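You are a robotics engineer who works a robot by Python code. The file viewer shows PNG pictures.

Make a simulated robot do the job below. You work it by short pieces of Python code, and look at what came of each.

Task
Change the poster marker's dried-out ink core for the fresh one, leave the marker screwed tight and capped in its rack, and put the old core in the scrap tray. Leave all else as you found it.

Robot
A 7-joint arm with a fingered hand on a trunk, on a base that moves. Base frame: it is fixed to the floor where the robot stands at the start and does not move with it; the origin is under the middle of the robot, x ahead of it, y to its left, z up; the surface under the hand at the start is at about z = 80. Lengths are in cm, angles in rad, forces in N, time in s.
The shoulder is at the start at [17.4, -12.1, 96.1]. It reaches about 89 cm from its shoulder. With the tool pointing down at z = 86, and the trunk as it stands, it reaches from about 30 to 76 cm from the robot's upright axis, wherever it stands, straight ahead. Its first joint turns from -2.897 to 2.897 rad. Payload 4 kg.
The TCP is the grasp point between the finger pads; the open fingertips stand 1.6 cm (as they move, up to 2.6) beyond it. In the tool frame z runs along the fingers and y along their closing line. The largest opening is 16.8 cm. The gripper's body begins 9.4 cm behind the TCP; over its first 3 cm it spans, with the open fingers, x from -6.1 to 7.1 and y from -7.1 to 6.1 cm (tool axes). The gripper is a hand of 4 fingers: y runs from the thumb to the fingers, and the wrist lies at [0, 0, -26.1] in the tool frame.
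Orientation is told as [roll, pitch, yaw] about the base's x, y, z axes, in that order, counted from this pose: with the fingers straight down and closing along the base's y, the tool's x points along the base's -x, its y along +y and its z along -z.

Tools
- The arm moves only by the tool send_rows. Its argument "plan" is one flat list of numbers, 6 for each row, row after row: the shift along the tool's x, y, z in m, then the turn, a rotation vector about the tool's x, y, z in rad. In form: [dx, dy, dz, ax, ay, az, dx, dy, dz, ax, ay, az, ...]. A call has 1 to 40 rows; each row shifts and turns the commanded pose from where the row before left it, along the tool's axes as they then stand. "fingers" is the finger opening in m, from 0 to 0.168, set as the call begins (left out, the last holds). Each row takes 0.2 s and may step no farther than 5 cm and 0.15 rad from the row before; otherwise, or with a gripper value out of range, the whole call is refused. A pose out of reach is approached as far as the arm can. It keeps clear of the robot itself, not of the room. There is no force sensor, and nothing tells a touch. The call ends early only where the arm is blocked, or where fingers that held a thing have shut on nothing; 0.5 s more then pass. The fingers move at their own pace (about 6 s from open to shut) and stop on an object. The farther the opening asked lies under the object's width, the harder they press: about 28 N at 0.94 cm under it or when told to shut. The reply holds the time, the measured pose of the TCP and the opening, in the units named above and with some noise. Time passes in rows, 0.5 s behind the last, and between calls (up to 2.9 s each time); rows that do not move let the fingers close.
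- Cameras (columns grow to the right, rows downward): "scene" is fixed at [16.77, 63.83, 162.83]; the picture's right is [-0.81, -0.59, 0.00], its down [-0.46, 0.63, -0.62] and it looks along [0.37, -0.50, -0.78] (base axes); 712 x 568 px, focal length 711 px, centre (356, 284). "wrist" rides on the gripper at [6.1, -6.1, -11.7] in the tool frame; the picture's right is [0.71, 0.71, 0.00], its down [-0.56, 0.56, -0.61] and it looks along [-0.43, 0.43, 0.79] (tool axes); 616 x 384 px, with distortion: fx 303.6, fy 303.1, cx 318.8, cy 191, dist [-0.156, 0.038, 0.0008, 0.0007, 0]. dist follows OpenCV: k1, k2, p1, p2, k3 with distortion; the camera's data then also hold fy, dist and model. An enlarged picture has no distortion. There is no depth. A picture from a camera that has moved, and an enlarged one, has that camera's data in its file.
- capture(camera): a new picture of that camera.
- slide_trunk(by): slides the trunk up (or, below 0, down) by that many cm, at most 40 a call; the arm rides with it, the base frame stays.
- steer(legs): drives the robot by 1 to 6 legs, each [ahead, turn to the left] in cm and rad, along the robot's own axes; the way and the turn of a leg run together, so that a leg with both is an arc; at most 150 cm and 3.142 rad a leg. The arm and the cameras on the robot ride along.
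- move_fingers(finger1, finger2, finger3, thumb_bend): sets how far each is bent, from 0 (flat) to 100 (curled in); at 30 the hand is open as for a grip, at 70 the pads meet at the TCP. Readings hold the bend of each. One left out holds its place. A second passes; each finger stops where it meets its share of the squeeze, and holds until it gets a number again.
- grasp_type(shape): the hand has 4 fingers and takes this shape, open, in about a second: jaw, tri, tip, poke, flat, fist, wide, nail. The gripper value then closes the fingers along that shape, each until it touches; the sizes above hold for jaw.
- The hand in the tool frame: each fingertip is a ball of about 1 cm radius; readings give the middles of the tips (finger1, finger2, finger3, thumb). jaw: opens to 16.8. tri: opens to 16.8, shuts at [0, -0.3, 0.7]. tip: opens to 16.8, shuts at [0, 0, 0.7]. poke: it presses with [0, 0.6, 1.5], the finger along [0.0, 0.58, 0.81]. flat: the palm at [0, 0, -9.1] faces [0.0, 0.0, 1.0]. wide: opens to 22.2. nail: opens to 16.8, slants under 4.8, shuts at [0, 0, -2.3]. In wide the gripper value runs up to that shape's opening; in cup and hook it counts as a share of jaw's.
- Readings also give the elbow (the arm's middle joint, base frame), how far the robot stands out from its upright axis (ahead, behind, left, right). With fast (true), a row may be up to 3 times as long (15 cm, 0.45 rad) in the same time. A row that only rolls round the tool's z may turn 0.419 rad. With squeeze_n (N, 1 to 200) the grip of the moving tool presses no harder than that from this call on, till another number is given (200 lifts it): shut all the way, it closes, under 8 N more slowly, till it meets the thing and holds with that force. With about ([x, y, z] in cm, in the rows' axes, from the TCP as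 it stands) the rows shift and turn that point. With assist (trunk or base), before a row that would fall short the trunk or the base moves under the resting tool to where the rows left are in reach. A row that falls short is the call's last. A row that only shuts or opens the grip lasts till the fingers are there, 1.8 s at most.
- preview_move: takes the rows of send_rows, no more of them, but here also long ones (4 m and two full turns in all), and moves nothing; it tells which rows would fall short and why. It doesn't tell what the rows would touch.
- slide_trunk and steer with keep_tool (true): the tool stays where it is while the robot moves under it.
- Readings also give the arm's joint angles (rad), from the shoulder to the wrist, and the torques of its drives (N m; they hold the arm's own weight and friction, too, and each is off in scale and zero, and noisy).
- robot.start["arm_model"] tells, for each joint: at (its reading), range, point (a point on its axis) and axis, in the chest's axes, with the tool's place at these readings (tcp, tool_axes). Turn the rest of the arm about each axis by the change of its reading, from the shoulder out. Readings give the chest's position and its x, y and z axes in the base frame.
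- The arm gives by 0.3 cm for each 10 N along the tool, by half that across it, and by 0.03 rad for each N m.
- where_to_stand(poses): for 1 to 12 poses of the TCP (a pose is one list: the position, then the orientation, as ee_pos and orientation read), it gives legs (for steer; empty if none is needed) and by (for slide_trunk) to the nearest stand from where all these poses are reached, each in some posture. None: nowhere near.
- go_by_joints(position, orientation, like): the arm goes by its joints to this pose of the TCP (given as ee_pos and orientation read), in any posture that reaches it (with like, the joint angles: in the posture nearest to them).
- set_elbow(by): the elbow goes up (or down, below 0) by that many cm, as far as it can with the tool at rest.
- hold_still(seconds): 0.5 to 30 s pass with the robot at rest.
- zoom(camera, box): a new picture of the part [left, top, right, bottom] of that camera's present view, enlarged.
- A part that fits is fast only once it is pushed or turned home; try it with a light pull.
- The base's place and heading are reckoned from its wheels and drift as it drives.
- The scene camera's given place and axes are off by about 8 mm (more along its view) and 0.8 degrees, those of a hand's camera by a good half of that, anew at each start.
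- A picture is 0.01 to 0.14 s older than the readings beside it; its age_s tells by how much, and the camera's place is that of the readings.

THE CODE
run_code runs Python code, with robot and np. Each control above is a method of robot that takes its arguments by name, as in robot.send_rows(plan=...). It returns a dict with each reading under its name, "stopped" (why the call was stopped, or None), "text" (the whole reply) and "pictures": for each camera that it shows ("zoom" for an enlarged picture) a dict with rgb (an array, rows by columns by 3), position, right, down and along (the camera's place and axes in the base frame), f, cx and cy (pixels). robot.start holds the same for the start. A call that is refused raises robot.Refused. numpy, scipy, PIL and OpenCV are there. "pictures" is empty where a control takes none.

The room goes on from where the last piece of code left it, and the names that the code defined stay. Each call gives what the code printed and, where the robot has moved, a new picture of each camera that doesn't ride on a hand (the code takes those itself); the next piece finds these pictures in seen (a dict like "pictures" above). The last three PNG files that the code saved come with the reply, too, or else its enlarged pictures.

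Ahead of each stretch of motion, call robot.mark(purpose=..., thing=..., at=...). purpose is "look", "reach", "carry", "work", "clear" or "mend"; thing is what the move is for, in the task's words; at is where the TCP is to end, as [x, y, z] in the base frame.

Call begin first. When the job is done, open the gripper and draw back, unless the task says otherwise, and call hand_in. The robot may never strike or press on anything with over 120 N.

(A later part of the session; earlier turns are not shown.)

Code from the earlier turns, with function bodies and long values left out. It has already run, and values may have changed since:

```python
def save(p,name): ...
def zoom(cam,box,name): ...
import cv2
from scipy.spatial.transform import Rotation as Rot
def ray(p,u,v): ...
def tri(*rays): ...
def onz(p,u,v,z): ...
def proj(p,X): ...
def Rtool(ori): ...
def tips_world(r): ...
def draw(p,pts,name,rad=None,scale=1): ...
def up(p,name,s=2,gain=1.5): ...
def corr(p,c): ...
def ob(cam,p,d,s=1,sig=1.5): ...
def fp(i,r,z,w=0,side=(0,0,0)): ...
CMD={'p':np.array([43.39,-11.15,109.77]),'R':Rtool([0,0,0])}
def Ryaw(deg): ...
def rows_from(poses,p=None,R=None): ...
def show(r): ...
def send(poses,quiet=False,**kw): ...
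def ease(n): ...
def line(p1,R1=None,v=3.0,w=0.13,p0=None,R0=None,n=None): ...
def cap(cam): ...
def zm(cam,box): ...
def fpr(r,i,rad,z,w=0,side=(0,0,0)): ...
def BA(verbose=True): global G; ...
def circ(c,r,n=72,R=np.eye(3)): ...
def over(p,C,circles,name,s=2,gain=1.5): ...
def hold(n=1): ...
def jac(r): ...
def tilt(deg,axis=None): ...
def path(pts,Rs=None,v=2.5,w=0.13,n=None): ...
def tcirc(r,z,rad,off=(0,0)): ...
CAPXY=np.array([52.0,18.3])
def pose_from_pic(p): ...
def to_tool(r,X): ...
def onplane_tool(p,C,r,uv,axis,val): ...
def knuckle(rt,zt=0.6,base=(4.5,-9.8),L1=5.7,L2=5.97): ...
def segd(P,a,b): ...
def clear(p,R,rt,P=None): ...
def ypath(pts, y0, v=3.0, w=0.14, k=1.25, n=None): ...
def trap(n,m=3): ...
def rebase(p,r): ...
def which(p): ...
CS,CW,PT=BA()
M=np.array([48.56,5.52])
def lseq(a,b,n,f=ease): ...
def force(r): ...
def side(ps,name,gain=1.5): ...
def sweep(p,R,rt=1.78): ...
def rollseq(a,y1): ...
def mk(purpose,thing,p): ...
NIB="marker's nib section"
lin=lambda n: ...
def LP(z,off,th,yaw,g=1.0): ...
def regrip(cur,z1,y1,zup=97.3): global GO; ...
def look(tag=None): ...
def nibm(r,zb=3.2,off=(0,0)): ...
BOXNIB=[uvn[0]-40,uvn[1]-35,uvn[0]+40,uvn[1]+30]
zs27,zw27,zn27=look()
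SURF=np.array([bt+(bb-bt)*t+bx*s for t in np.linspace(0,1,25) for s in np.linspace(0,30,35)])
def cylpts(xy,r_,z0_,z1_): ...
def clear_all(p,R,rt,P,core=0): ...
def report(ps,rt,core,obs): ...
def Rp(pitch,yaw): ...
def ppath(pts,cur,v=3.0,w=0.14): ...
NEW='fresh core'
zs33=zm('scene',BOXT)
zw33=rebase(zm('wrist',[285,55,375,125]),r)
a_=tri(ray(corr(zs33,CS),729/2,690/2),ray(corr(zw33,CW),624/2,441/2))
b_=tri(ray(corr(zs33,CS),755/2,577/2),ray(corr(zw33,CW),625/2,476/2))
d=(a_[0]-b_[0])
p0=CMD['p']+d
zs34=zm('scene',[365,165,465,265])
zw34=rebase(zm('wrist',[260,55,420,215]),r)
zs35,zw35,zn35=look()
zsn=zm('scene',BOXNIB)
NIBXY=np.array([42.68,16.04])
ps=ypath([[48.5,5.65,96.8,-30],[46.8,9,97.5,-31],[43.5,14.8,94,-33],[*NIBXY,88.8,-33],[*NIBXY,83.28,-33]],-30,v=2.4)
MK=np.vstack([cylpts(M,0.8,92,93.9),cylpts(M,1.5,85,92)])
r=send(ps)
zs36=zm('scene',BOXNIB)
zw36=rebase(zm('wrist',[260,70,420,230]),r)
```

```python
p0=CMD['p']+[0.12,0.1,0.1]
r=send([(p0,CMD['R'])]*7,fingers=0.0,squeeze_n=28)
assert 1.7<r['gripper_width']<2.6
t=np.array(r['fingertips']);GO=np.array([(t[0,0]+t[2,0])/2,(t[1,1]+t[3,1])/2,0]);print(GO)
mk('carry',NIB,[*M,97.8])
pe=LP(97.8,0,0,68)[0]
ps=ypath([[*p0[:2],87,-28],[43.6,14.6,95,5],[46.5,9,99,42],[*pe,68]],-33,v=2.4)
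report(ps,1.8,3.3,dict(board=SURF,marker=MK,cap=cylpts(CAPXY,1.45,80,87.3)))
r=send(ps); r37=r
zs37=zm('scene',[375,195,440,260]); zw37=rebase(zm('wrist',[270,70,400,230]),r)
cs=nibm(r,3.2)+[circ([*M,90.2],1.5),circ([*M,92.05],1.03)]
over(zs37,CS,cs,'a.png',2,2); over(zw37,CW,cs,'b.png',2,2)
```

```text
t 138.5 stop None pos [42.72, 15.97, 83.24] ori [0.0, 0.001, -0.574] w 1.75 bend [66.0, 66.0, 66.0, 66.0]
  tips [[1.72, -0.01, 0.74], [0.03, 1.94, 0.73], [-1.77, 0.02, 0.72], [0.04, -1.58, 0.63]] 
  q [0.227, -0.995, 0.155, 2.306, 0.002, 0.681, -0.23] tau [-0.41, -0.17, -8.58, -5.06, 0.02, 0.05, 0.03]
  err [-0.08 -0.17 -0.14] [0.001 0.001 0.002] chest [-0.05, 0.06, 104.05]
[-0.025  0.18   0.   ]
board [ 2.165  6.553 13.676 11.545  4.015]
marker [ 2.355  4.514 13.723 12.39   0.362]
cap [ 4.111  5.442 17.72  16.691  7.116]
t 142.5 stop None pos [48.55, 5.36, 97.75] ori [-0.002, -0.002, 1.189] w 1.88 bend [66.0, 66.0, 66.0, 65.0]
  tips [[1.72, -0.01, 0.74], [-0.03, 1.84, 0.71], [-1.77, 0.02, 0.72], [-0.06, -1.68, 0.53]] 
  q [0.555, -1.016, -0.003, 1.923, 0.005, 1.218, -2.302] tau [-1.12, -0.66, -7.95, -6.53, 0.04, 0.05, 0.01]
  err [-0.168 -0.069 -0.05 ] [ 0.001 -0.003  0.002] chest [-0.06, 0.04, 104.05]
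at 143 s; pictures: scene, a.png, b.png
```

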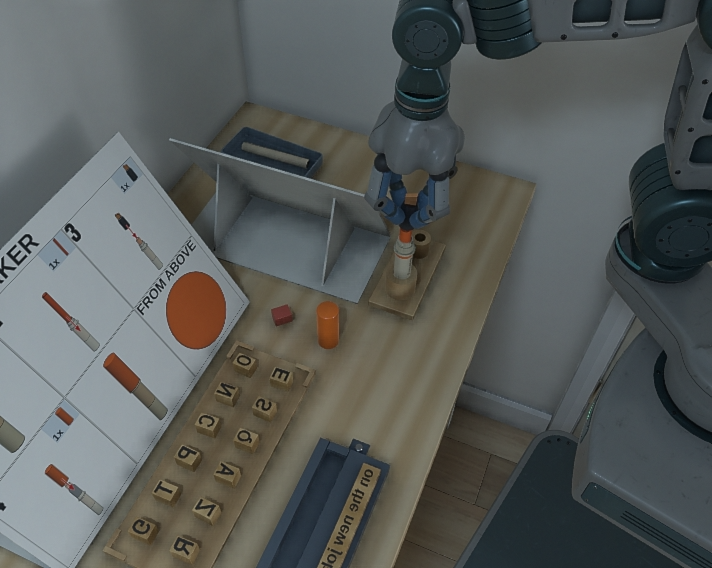

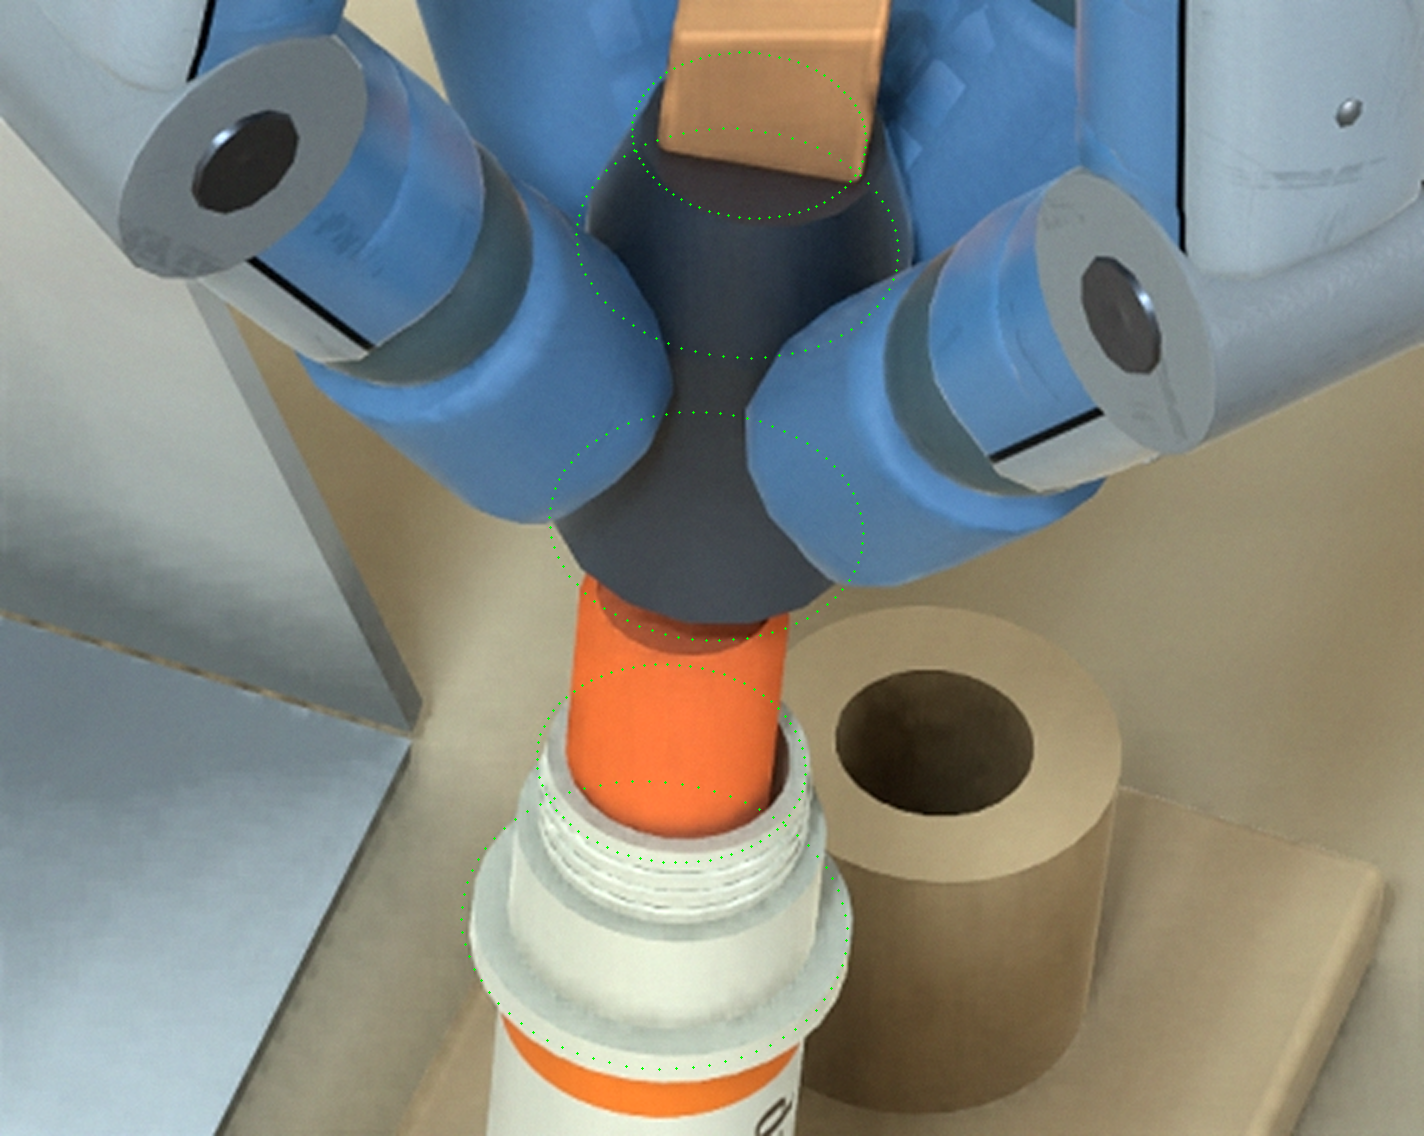

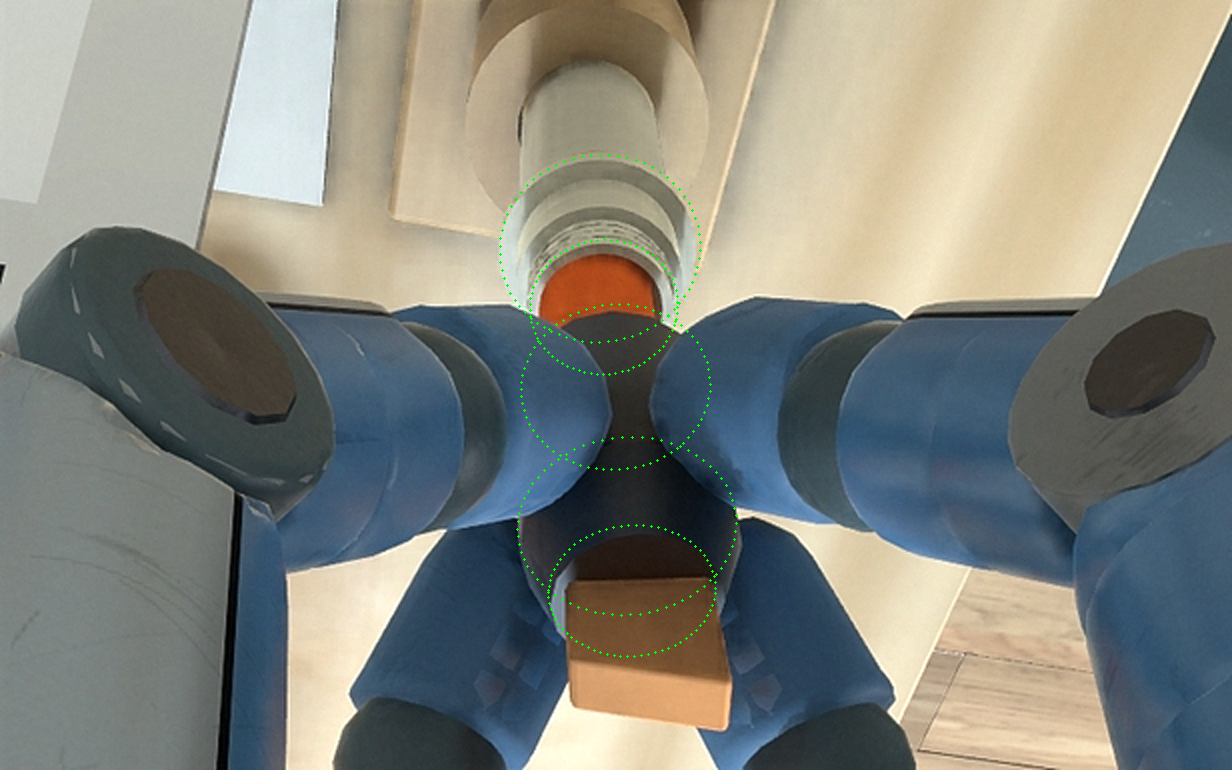

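```python
GO=np.array([-0.02,0.08,0])
mk('carry',NIB,[*M,94.9])
r=send(line([48.67,5.52,95.4],n=5)); r38=r
zs38=zm('scene',[375,205,440,270]); zw38=rebase(zm('wrist',[290,90,380,160]),r)
cs=nibm(r,3.1)+[circ([*M,90.2],1.5),circ([*M,92.05],1.03)]
over(zs38,CS,cs,'a.png',2,2); over(zw38,CW,cs,'b.png',2,2)
```

```text
t 144.0 stop None pos [48.53, 5.4, 95.28] ori [-0.002, 0.001, 1.187] w 1.88 bend [66.0, 66.0, 66.0, 65.0]
  tips [[1.72, -0.01, 0.74], [-0.03, 1.84, 0.71], [-1.77, 0.02, 0.72], [-0.06, -1.68, 0.53]] 
  q [0.557, -1.025, 0.026, 1.977, 0.005, 1.136, -2.295] tau [-0.25, -0.18, -8.71, -6.59, 0.05, 0.03, 0.03]
  err [-0.14 -0.12 -0.12] [-0.002 -0.001  0.   ] chest [-0.04, 0.05, 104.05]
at 144 s; pictures: scene, a.png, b.png
```

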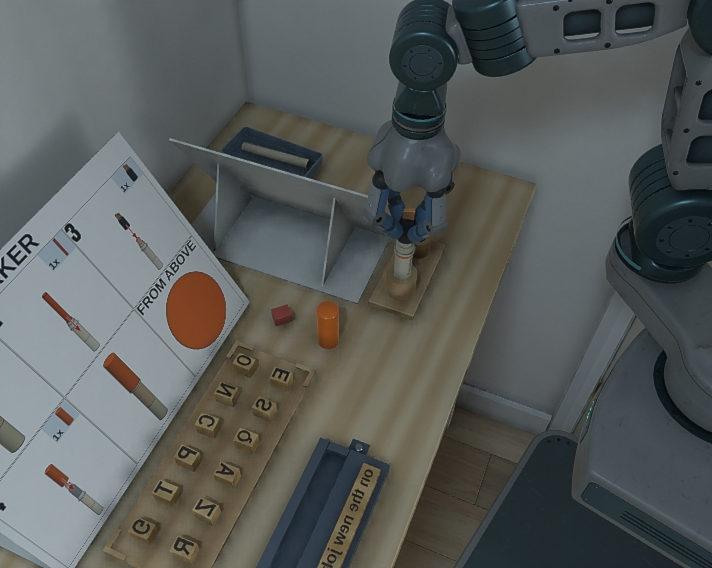

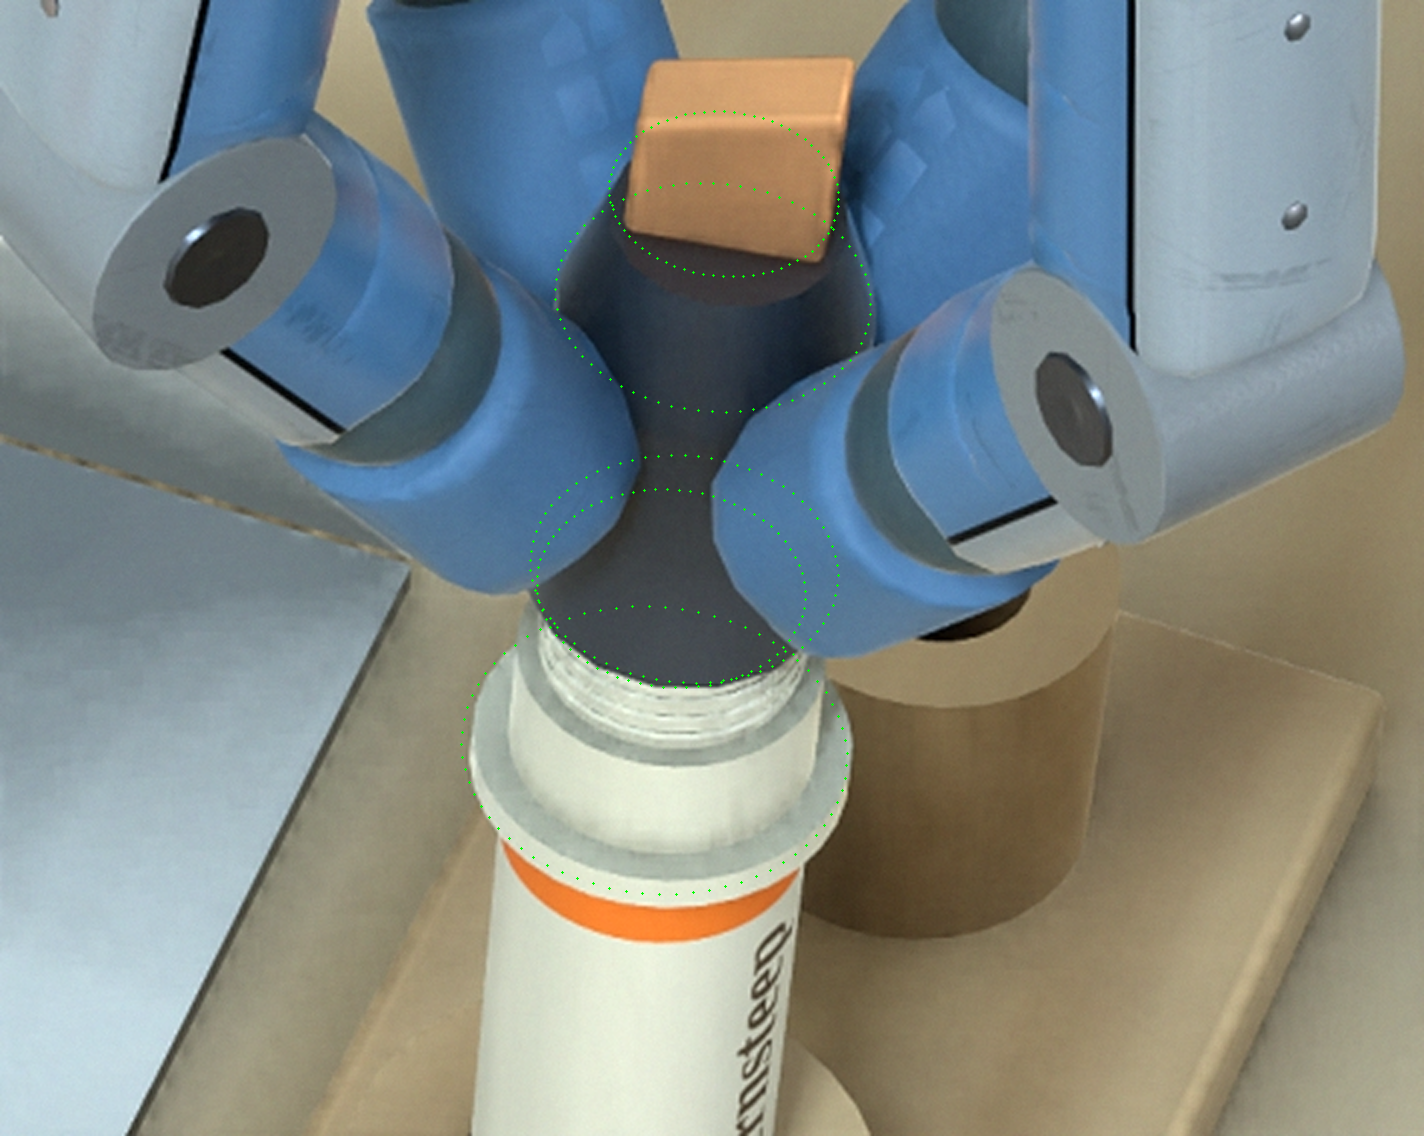

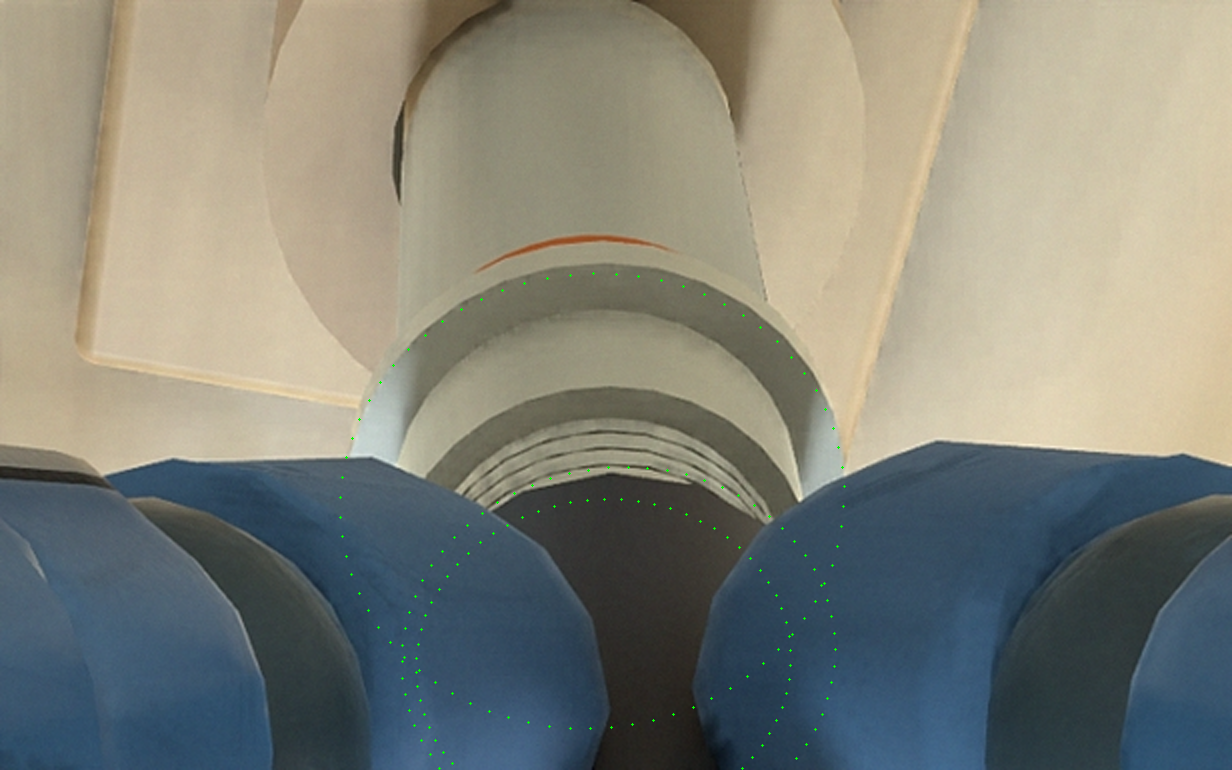

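```python
mk('work',NIB,[*M,94.85])
ps=line([48.67,5.54,94.9],n=3)
ps+=line([48.66,5.52,94.85],Ryaw(42),p0=ps[-1][0],n=5)
r=send(ps); r39=r
zs39,zw39,zn39=look(); zw39b=zm('wrist',[290,90,380,160])
side([zs39,zn39],'a.png',1.8); side([zw38,zw39b],'b.png',2)
```

```text
t 145.9 stop None pos [48.67, 5.48, 94.9] ori [0.003, -0.002, 0.739] w 1.84 bend [66.0, 66.0, 66.0, 65.0]
  tips [[1.72, -0.01, 0.74], [0.09, 1.83, 0.61], [-1.77, 0.02, 0.72], [-0.03, -1.67, 0.65]] 
  q [0.518, -0.965, 0.012, 2.007, -0.01, 1.121, -1.855] tau [-0.58, 0.27, -7.6, -5.81, -0.01, -0.12, 0.05]
  err [ 0.01 -0.04  0.05] [0.004 0.001 0.006] chest [-0.06, 0.05, 104.05]
at 146 s; pictures: scene, a.png, b.png
```

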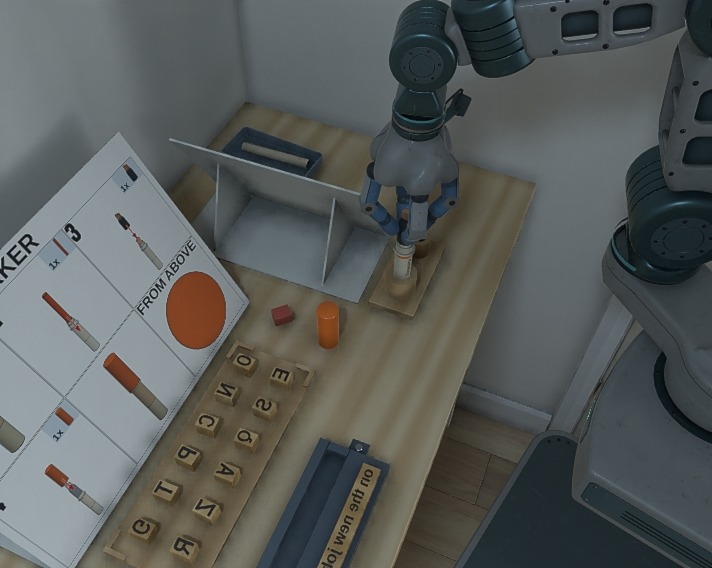

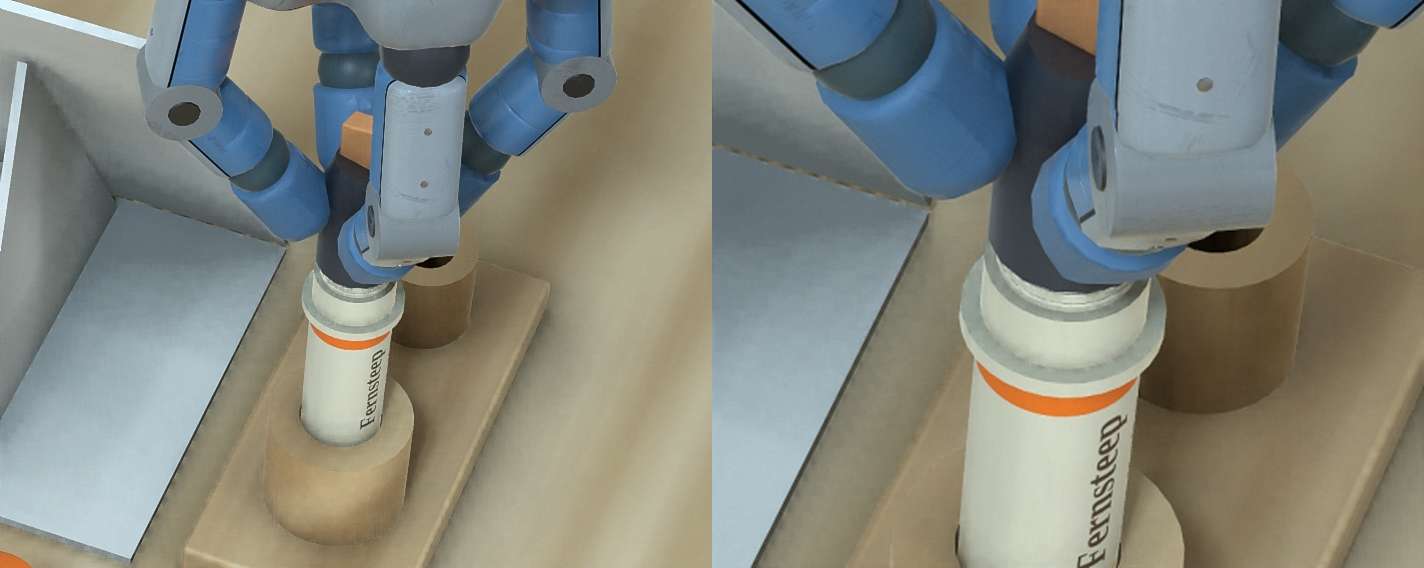

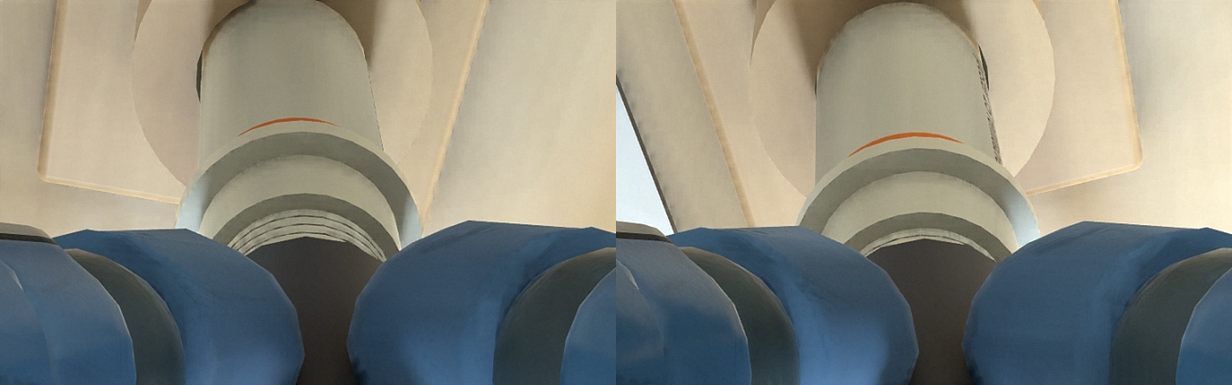

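```python
print(sweep(*LP(94.8,0.62,5.2,0,g=0)),clear(*LP(94.8,0.55,3.2,30,g=0),1.8))
mk('work',NIB,LP(94.7,0.9,5.6,-108)[0])
ps=lseq((94.85,0,0,42),(94.84,0.8,3.2,36),3)+lseq((94.84,0.8,3.2,36),(94.85,0.9,5.4,22),3,lin)+lseq((94.85,0.9,5.4,22),(94.76,0.92,5.7,-108),18,lambda n:trap(n,1))
r=send(ps); r40=r
zs40,zw40,zn40=look(); side([zs40,zn40],'a.png',1.8); up(zw40,'b.png',1)
```

```text
0.32209127269457194 0.47068155019387486
t 151.1 stop None pos [47.91, 5.37, 94.72] ori [0.088, 0.056, -1.883] w 1.91 bend [66.0, 66.0, 66.0, 65.0]
  tips [[1.76, 0.0, 0.54], [0.09, 1.83, 0.61], [-1.71, 0.08, 0.61], [-0.03, -1.67, 0.65]] 
  q [0.34, -0.756, -0.199, 2.234, 0.03, 1.002, 0.703] tau [1.05, 0.44, -3.89, -1.73, -0.05, 2.04, 0.06]
  err [ 0.312  0.029 -0.034] [ 0.002 -0.004 -0.   ] chest [0.01, 0.09, 104.06]
at 151 s; pictures: scene, a.png, b.png
```

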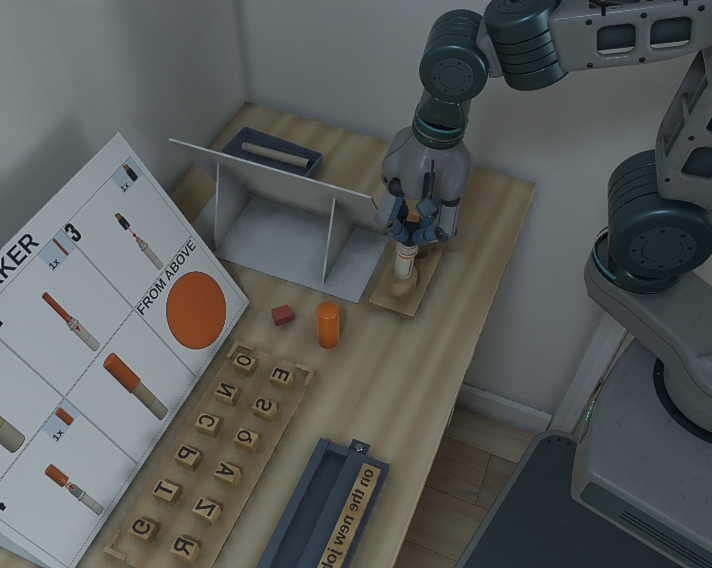

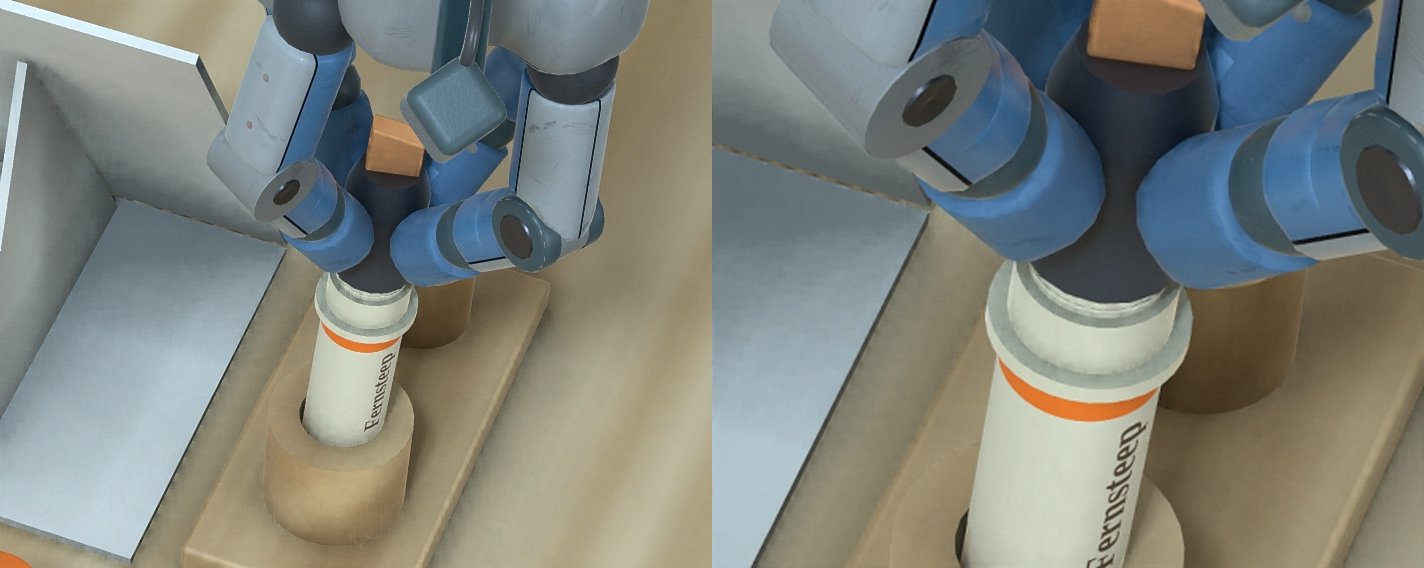

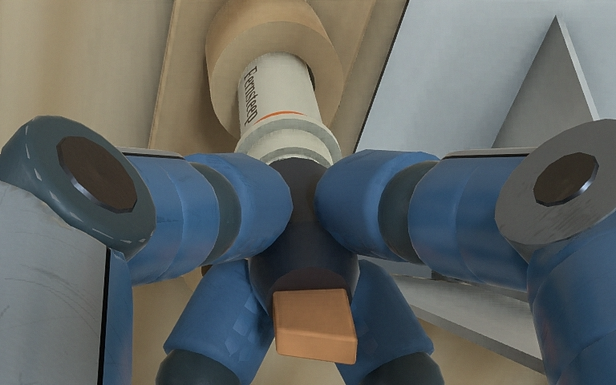

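```python
mk('work',NIB,LP(94.6,1.0,6.2,-230)[0])
r=send(lseq((94.76,0.92,5.7,-108),(94.75,0.92,5.8,-226),16,lambda n:trap(n,1))+lseq((94.75,0.92,5.8,-226),(94.75,0.1,4,-230),3),quiet=True)
regrip((94.75,0.1,4,-230),94.85,72)
zs41,zw41,zn41=look()
r=send(lseq((94.85,0.05,4,72),(94.85,0.95,5.7,68),3)+lseq((94.85,0.95,5.7,68),(94.72,0.95,6,-226),37,lambda n:trap(n,1)))
zs42,zw42,zn42=look(); side([zn41,zn42],'a.png',1.8); side([zw41,zw42],'b.png',1.5)
```

```text
t 162.6 stop None pos [48.39, 5.28, 94.77] ori [-0.06, -0.035, 1.256] w 2.08 bend [67.0, 66.0, 66.0, 65.0]
  tips [[1.67, -0.09, 0.58], [0.12, 1.9, 0.51], [-1.92, -0.03, 0.64], [0.01, -1.72, 0.53]] 
  q [0.576, -1.066, -0.023, 2.056, 0.033, 1.042, -2.365] tau [-0.42, 0.06, -8.0, -7.73, 0.02, -0.22, 0.05]
  err [-0.121 -0.228 -0.08 ] [-0.002 -0.    -0.002] chest [-0.05, 0.05, 104.03]
GO [-0.125  0.09   0.   ]
t 171.2 stop None pos [48.25, 5.21, 94.74] ori [-0.094, 0.054, 2.342] w 2.09 bend [67.0, 67.0, 66.0, 65.0]
  tips [[1.67, -0.09, 0.58], [0.03, 1.73, 0.54], [-1.81, 0.0, 0.53], [-0.01, -1.72, 0.61]] 
  q [0.119, -0.4, -0.269, 2.304, 0.005, 0.997, 2.646] tau [0.34, 0.45, -4.62, -4.79, 0.26, 2.02, 0.07]
  err [ 0.461 -0.053  0.005] [ 0.001 -0.004  0.006] chest [0.05, 0.01, 104.0]
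at 171 s; pictures: scene, a.png, b.png
```

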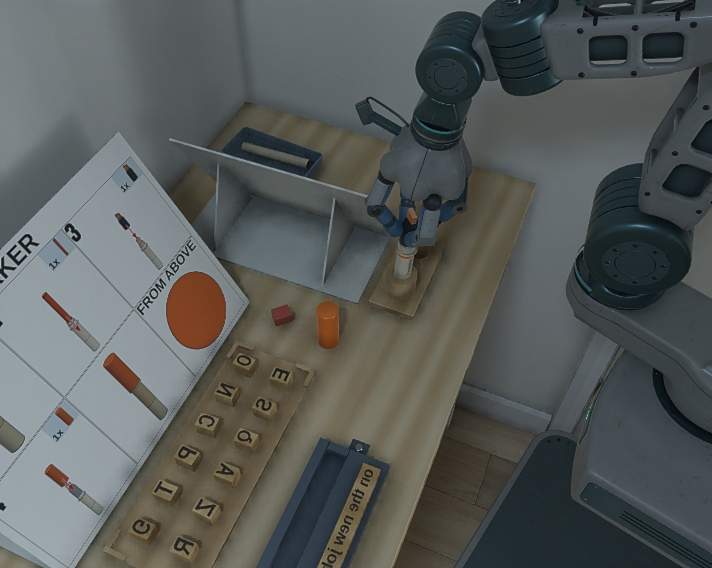

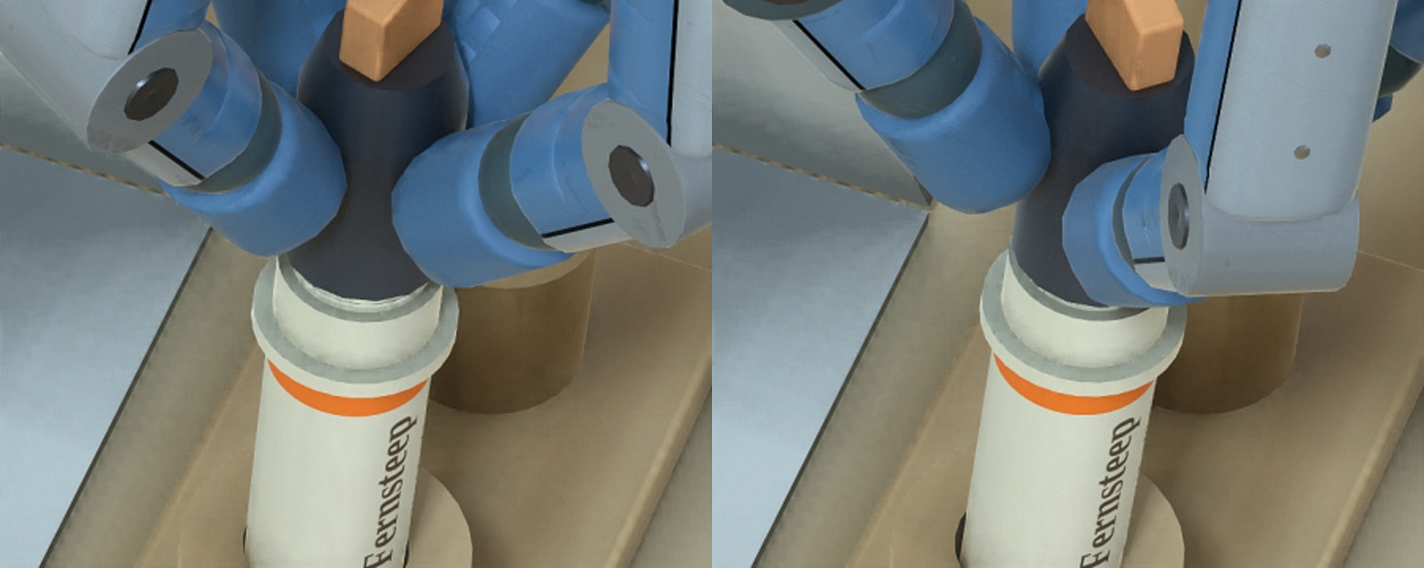

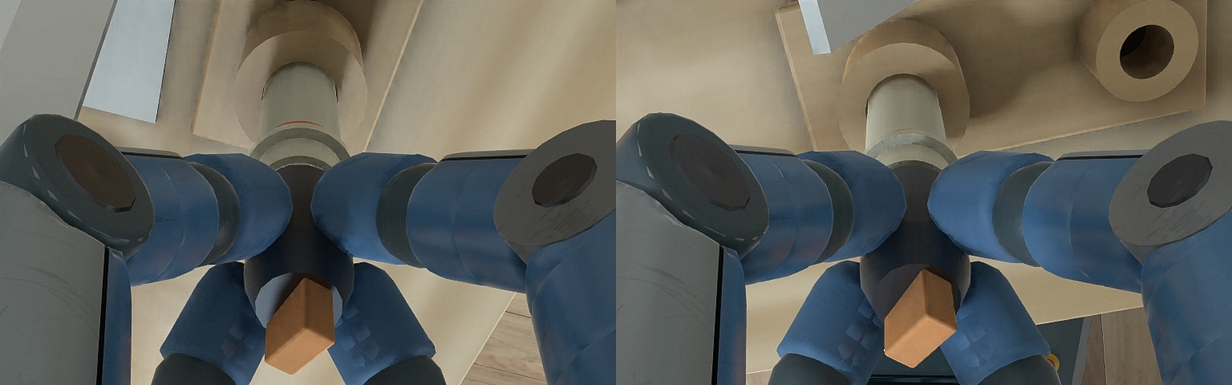

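```python
mk('work',NIB,LP(94.58,1.15,6.6,-226)[0])
r=send(lseq((94.72,0.95,6,-226),(94.68,0.1,4,-230),3),quiet=True)
regrip((94.68,0.1,4,-230),94.72,72)
GO*=0.6
r=send(lseq((94.72,0.05,4,72),(94.72,1.05,6.2,68),3)+lseq((94.72,1.05,6.2,68),(94.6,1.15,6.7,-226),37,lambda n:trap(n,1)))
zs43,zw43,zn43=look(); side([zs43,zn43],'a.png',1.8); up(zw43,'b.png',1)
```

```text
t 179.3 stop None pos [48.42, 5.49, 94.71] ori [-0.057, -0.04, 1.259] w 1.96 bend [66.0, 66.0, 66.0, 66.0]
  tips [[1.84, -0.02, 0.65], [-0.03, 1.94, 0.55], [-1.83, -0.07, 0.56], [0.08, -1.73, 0.59]] 
  q [0.593, -1.086, -0.01, 2.049, 0.03, 1.037, -2.363] tau [0.19, 0.11, -8.0, -7.63, 0.07, -0.16, 0.02]
  err [-0.091 -0.018 -0.01 ] [0.004 0.001 0.001] chest [0.06, 0.07, 104.03]
GO [0.005 0.105 0.   ]
t 187.8 stop None pos [47.88, 5.34, 94.72] ori [-0.103, 0.056, 2.338] w 1.85 bend [66.0, 66.0, 67.0, 66.0]
  tips [[1.84, -0.02, 0.65], [-0.09, 1.89, 0.61], [-1.7, -0.01, 0.6], [0.08, -1.73, 0.59]] 
  q [0.173, -0.496, -0.272, 2.311, 0.014, 0.984, 2.684] tau [0.32, 0.14, -4.77, -4.99, 0.14, 1.65, 0.13]
  err [0.393 0.052 0.114] [0.003 0.    0.002] chest [0.09, -0.0, 103.92]
at 188 s; pictures: scene, a.png, b.png
```

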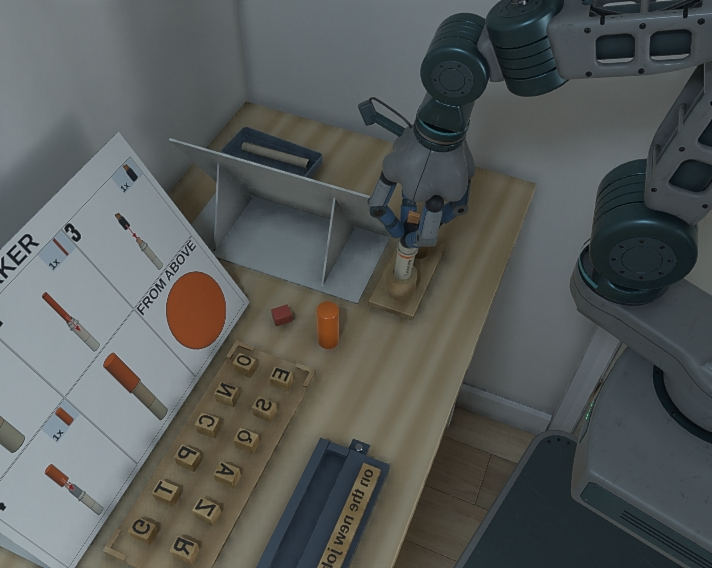

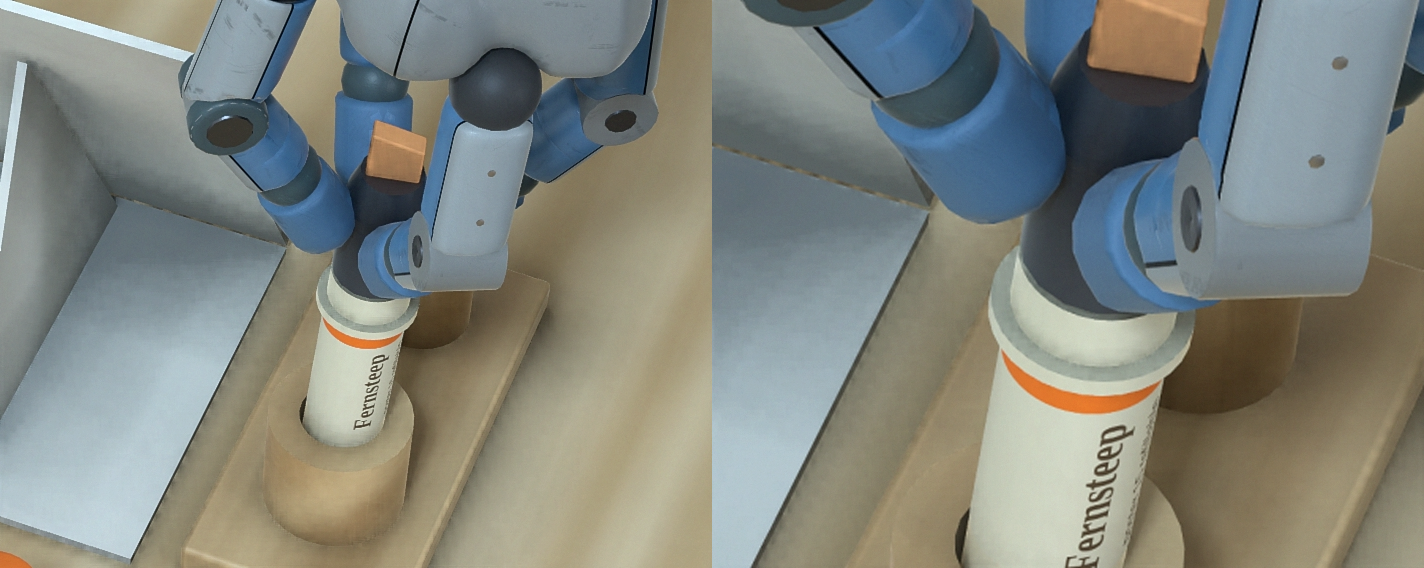

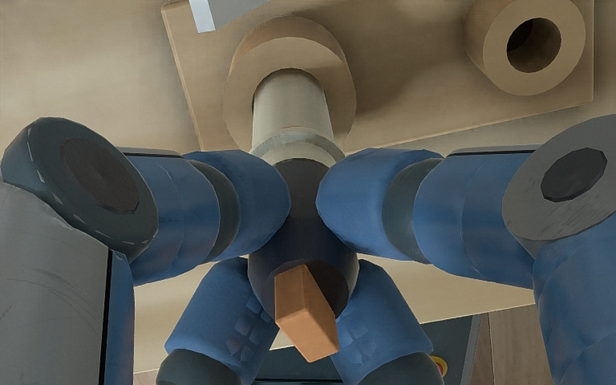

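```python
mk('work',NIB,LP(94.5,1.35,6.5,-140)[0])
r=send(lseq((94.6,1.15,6.7,-226),(94.55,0.1,4,-226),3),quiet=True)
regrip((94.55,0.1,4,-226),94.58,72)
GO*=0.6
r=send(lseq((94.58,0.05,4,72),(94.6,1.2,6.7,72),3)+lseq((94.6,1.2,6.7,72),(94.53,1.3,6.8,-112),25,lambda n:trap(n,2)))
zs44,zw44,zn44=look(); side([zs44,zn44],'a.png',1.8); up(zw44,'b.png',1)
```

```text
t 195.9 stop None pos [48.45, 5.43, 94.65] ori [-0.06, -0.038, 1.257] w 1.99 bend [67.0, 66.0, 65.0, 65.0]
  tips [[1.66, 0.01, 0.55], [0.01, 1.95, 0.62], [-2.0, -0.03, 0.57], [0.04, -1.65, 0.5]] 
  q [0.618, -1.119, -0.002, 2.037, 0.035, 1.037, -2.356] tau [-0.37, 0.08, -8.39, -7.26, 0.0, -0.1, 0.04]
  err [-0.061 -0.078  0.07 ] [ 0.001 -0.001 -0.001] chest [-0.03, -0.03, 104.1]
GO [-0.17  0.15  0.  ]
t 202.0 stop None pos [47.8, 5.29, 94.62] ori [0.1, 0.074, -1.948] w 2.04 bend [67.0, 66.0, 66.0, 65.0]
  tips [[1.65, 0.05, 0.63], [-0.03, 1.92, 0.77], [-1.89, 0.05, 0.6], [0.02, -1.62, 0.49]] 
  q [0.457, -0.941, -0.162, 2.211, 0.052, 0.969, 0.817] tau [1.29, -0.13, -5.49, -2.33, -0.03, 3.17, 0.13]
  err [ 0.547 -0.044  0.092] [ 0.003 -0.005  0.003] chest [0.21, 0.06, 104.0]
at 202 s; pictures: scene, a.png, b.png
```

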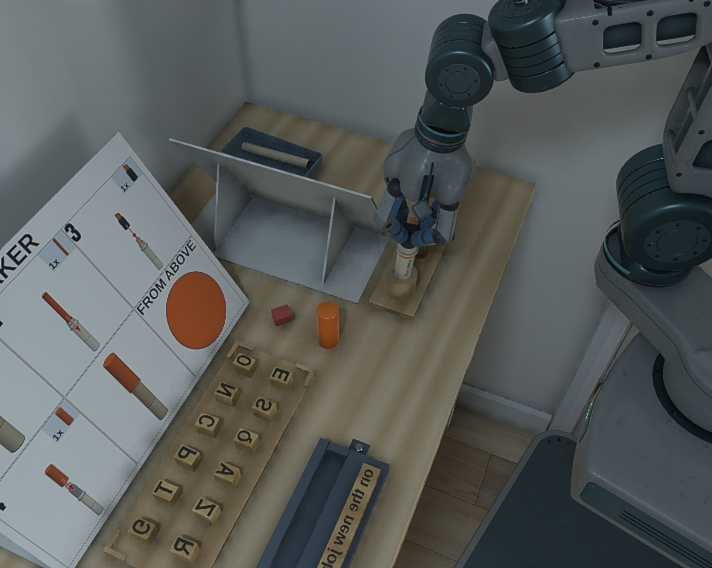

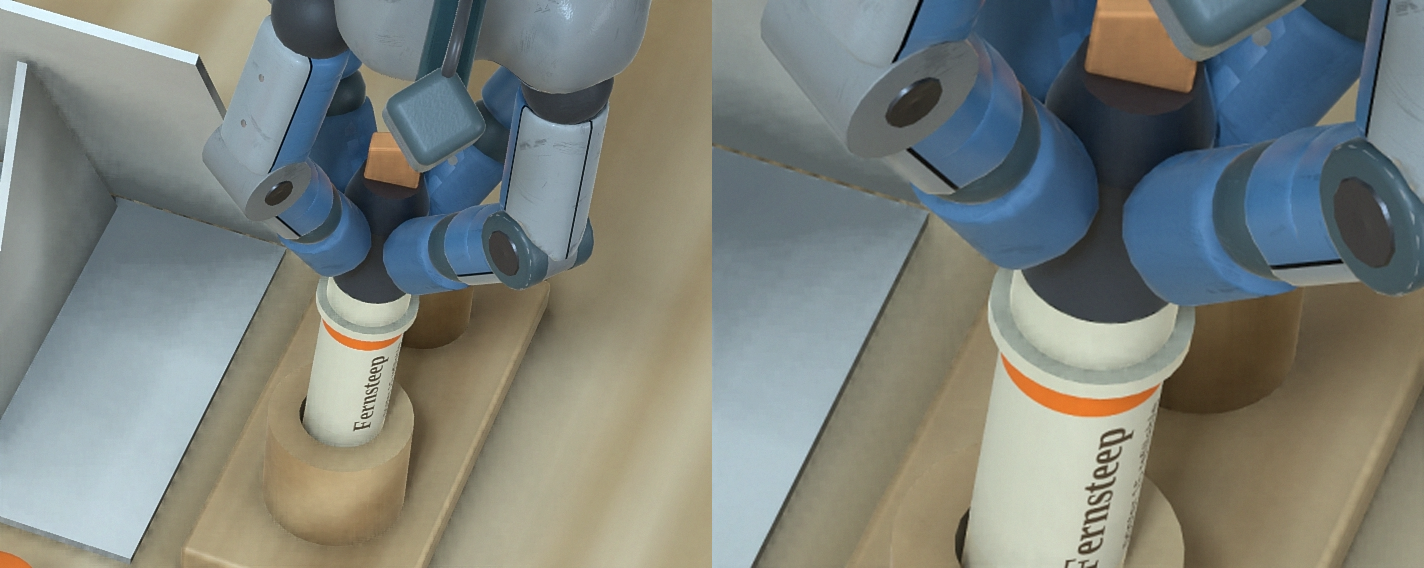

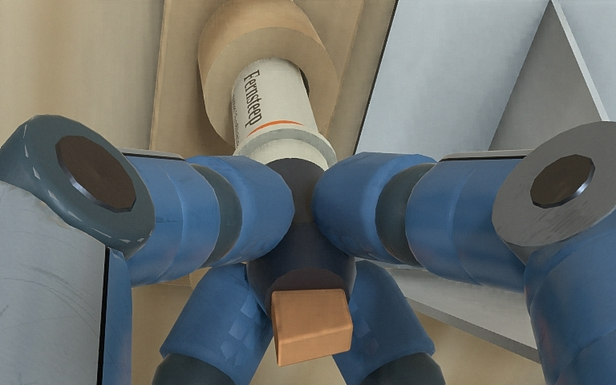

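```python
def gray(p): return cv2.cvtColor(np.asarray(p['rgb']).astype(np.uint8),cv2.COLOR_RGB2GRAY)
TPL=gray(zn44)[440:545,362:425]
def textx(p):
    m=cv2.matchTemplate(gray(p)[420:565,300:450],TPL,cv2.TM_CCOEFF_NORMED);_,v,_,l=cv2.minMaxLoc(m);return l[0]+300-362,l[1]+420-440,round(v,2)
y=-112;imgs=[];wims=[]
for k in range(4):
    r=send(lseq((94.53,1.3,6.8,y),(94.53,1.3,6.8,y-9),2,lin),quiet=True);y-=9
    a_,b_,c_=look();imgs.append(c_);wims.append(b_);tx=textx(c_)
    print(y,r['joint torques'],Rot.from_matrix(Rtool(r['orientation'])@CMD['R'].T).as_rotvec(),tx)
    if r['joint torques'][6]>0.3 or tx[0]<-4: break
side([zn44,imgs[-1]],'a.png',1.8); side([zw44,wims[-1]],'b.png',1.5)
```

```text
-121 [1.68, -0.22, -6.49, -2.87, 0.05, 3.15, 0.1] [ 0.001 -0.004  0.008] (0, 0, 0.99)
-130 [0.98, -0.12, -5.84, -3.42, 0.04, 2.72, 0.19] [ 0.001 -0.005  0.01 ] (0, 0, 0.98)
-139 [0.96, -0.36, -6.35, -4.4, 0.09, 2.62, 0.22] [-0.001 -0.003  0.016] (0, -1, 0.98)
-148 [1.19, -0.85, -5.7, -2.41, -0.21, 2.94, 0.58] [ 0.001 -0.007  0.018] (-3, -2, 0.96)
at 206 s; pictures: scene, a.png, b.png
```

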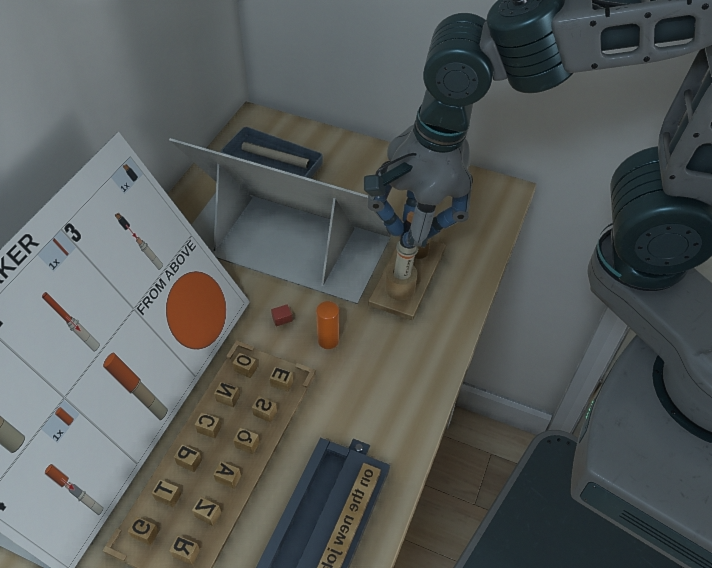

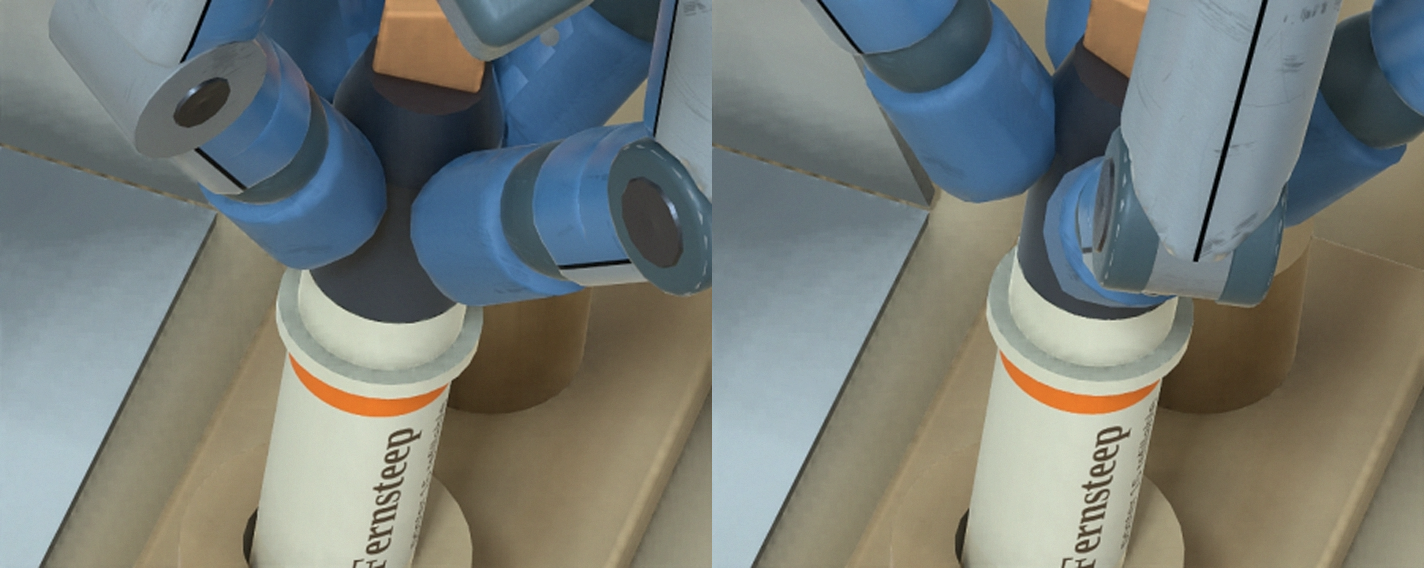

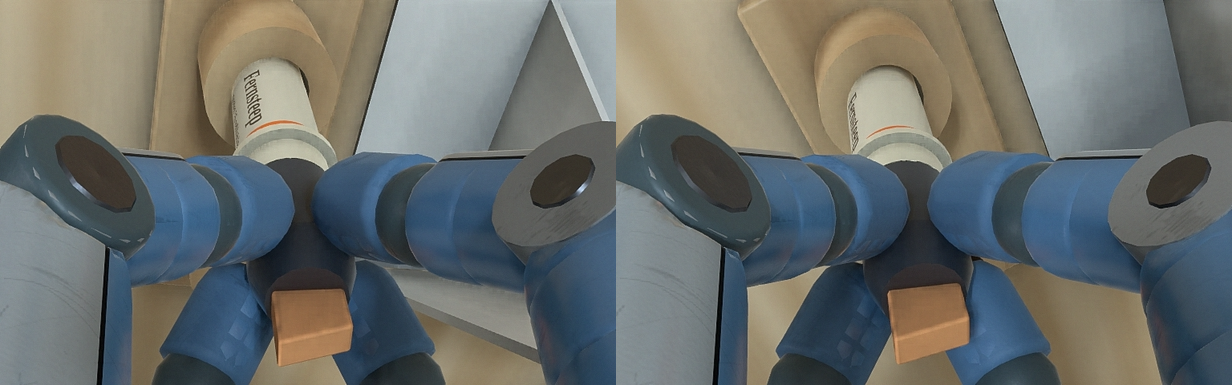

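```python
GO=np.array([-0.12,0.14,0])
print(clear(*LP(94.62,0.05,3.2,-147),1.8))
mk('clear',NIB,LP(94.62,0.05,3.2,-147)[0])
r=send(lseq((94.53,1.3,6.8,-148),(94.62,0.05,3.2,-147),4)); r45=r
zs45,zw45,zn45=look(); side([zs45,zn45],'a.png',1.8); up(zw45,'b.png',1)
```

```text
0.5428779190994797
t 207.2 stop None pos [48.48, 5.55, 94.75] ori [0.016, 0.05, -2.563] w 1.99 bend [67.0, 66.0, 66.0, 65.0]
  tips [[1.63, 0.03, 0.71], [-0.09, 1.77, 0.58], [-1.9, 0.03, 0.64], [-0.02, -1.75, 0.58]] 
  q [0.372, -0.785, -0.099, 2.138, 0.014, 1.052, 1.393] tau [-0.89, -0.17, -7.39, -7.92, 0.15, -0.46, 0.06]
  err [-0.056 -0.141  0.126] [0.    0.004 0.002] chest [0.03, -0.09, 104.14]
at 207 s; pictures: scene, a.png, b.png
```

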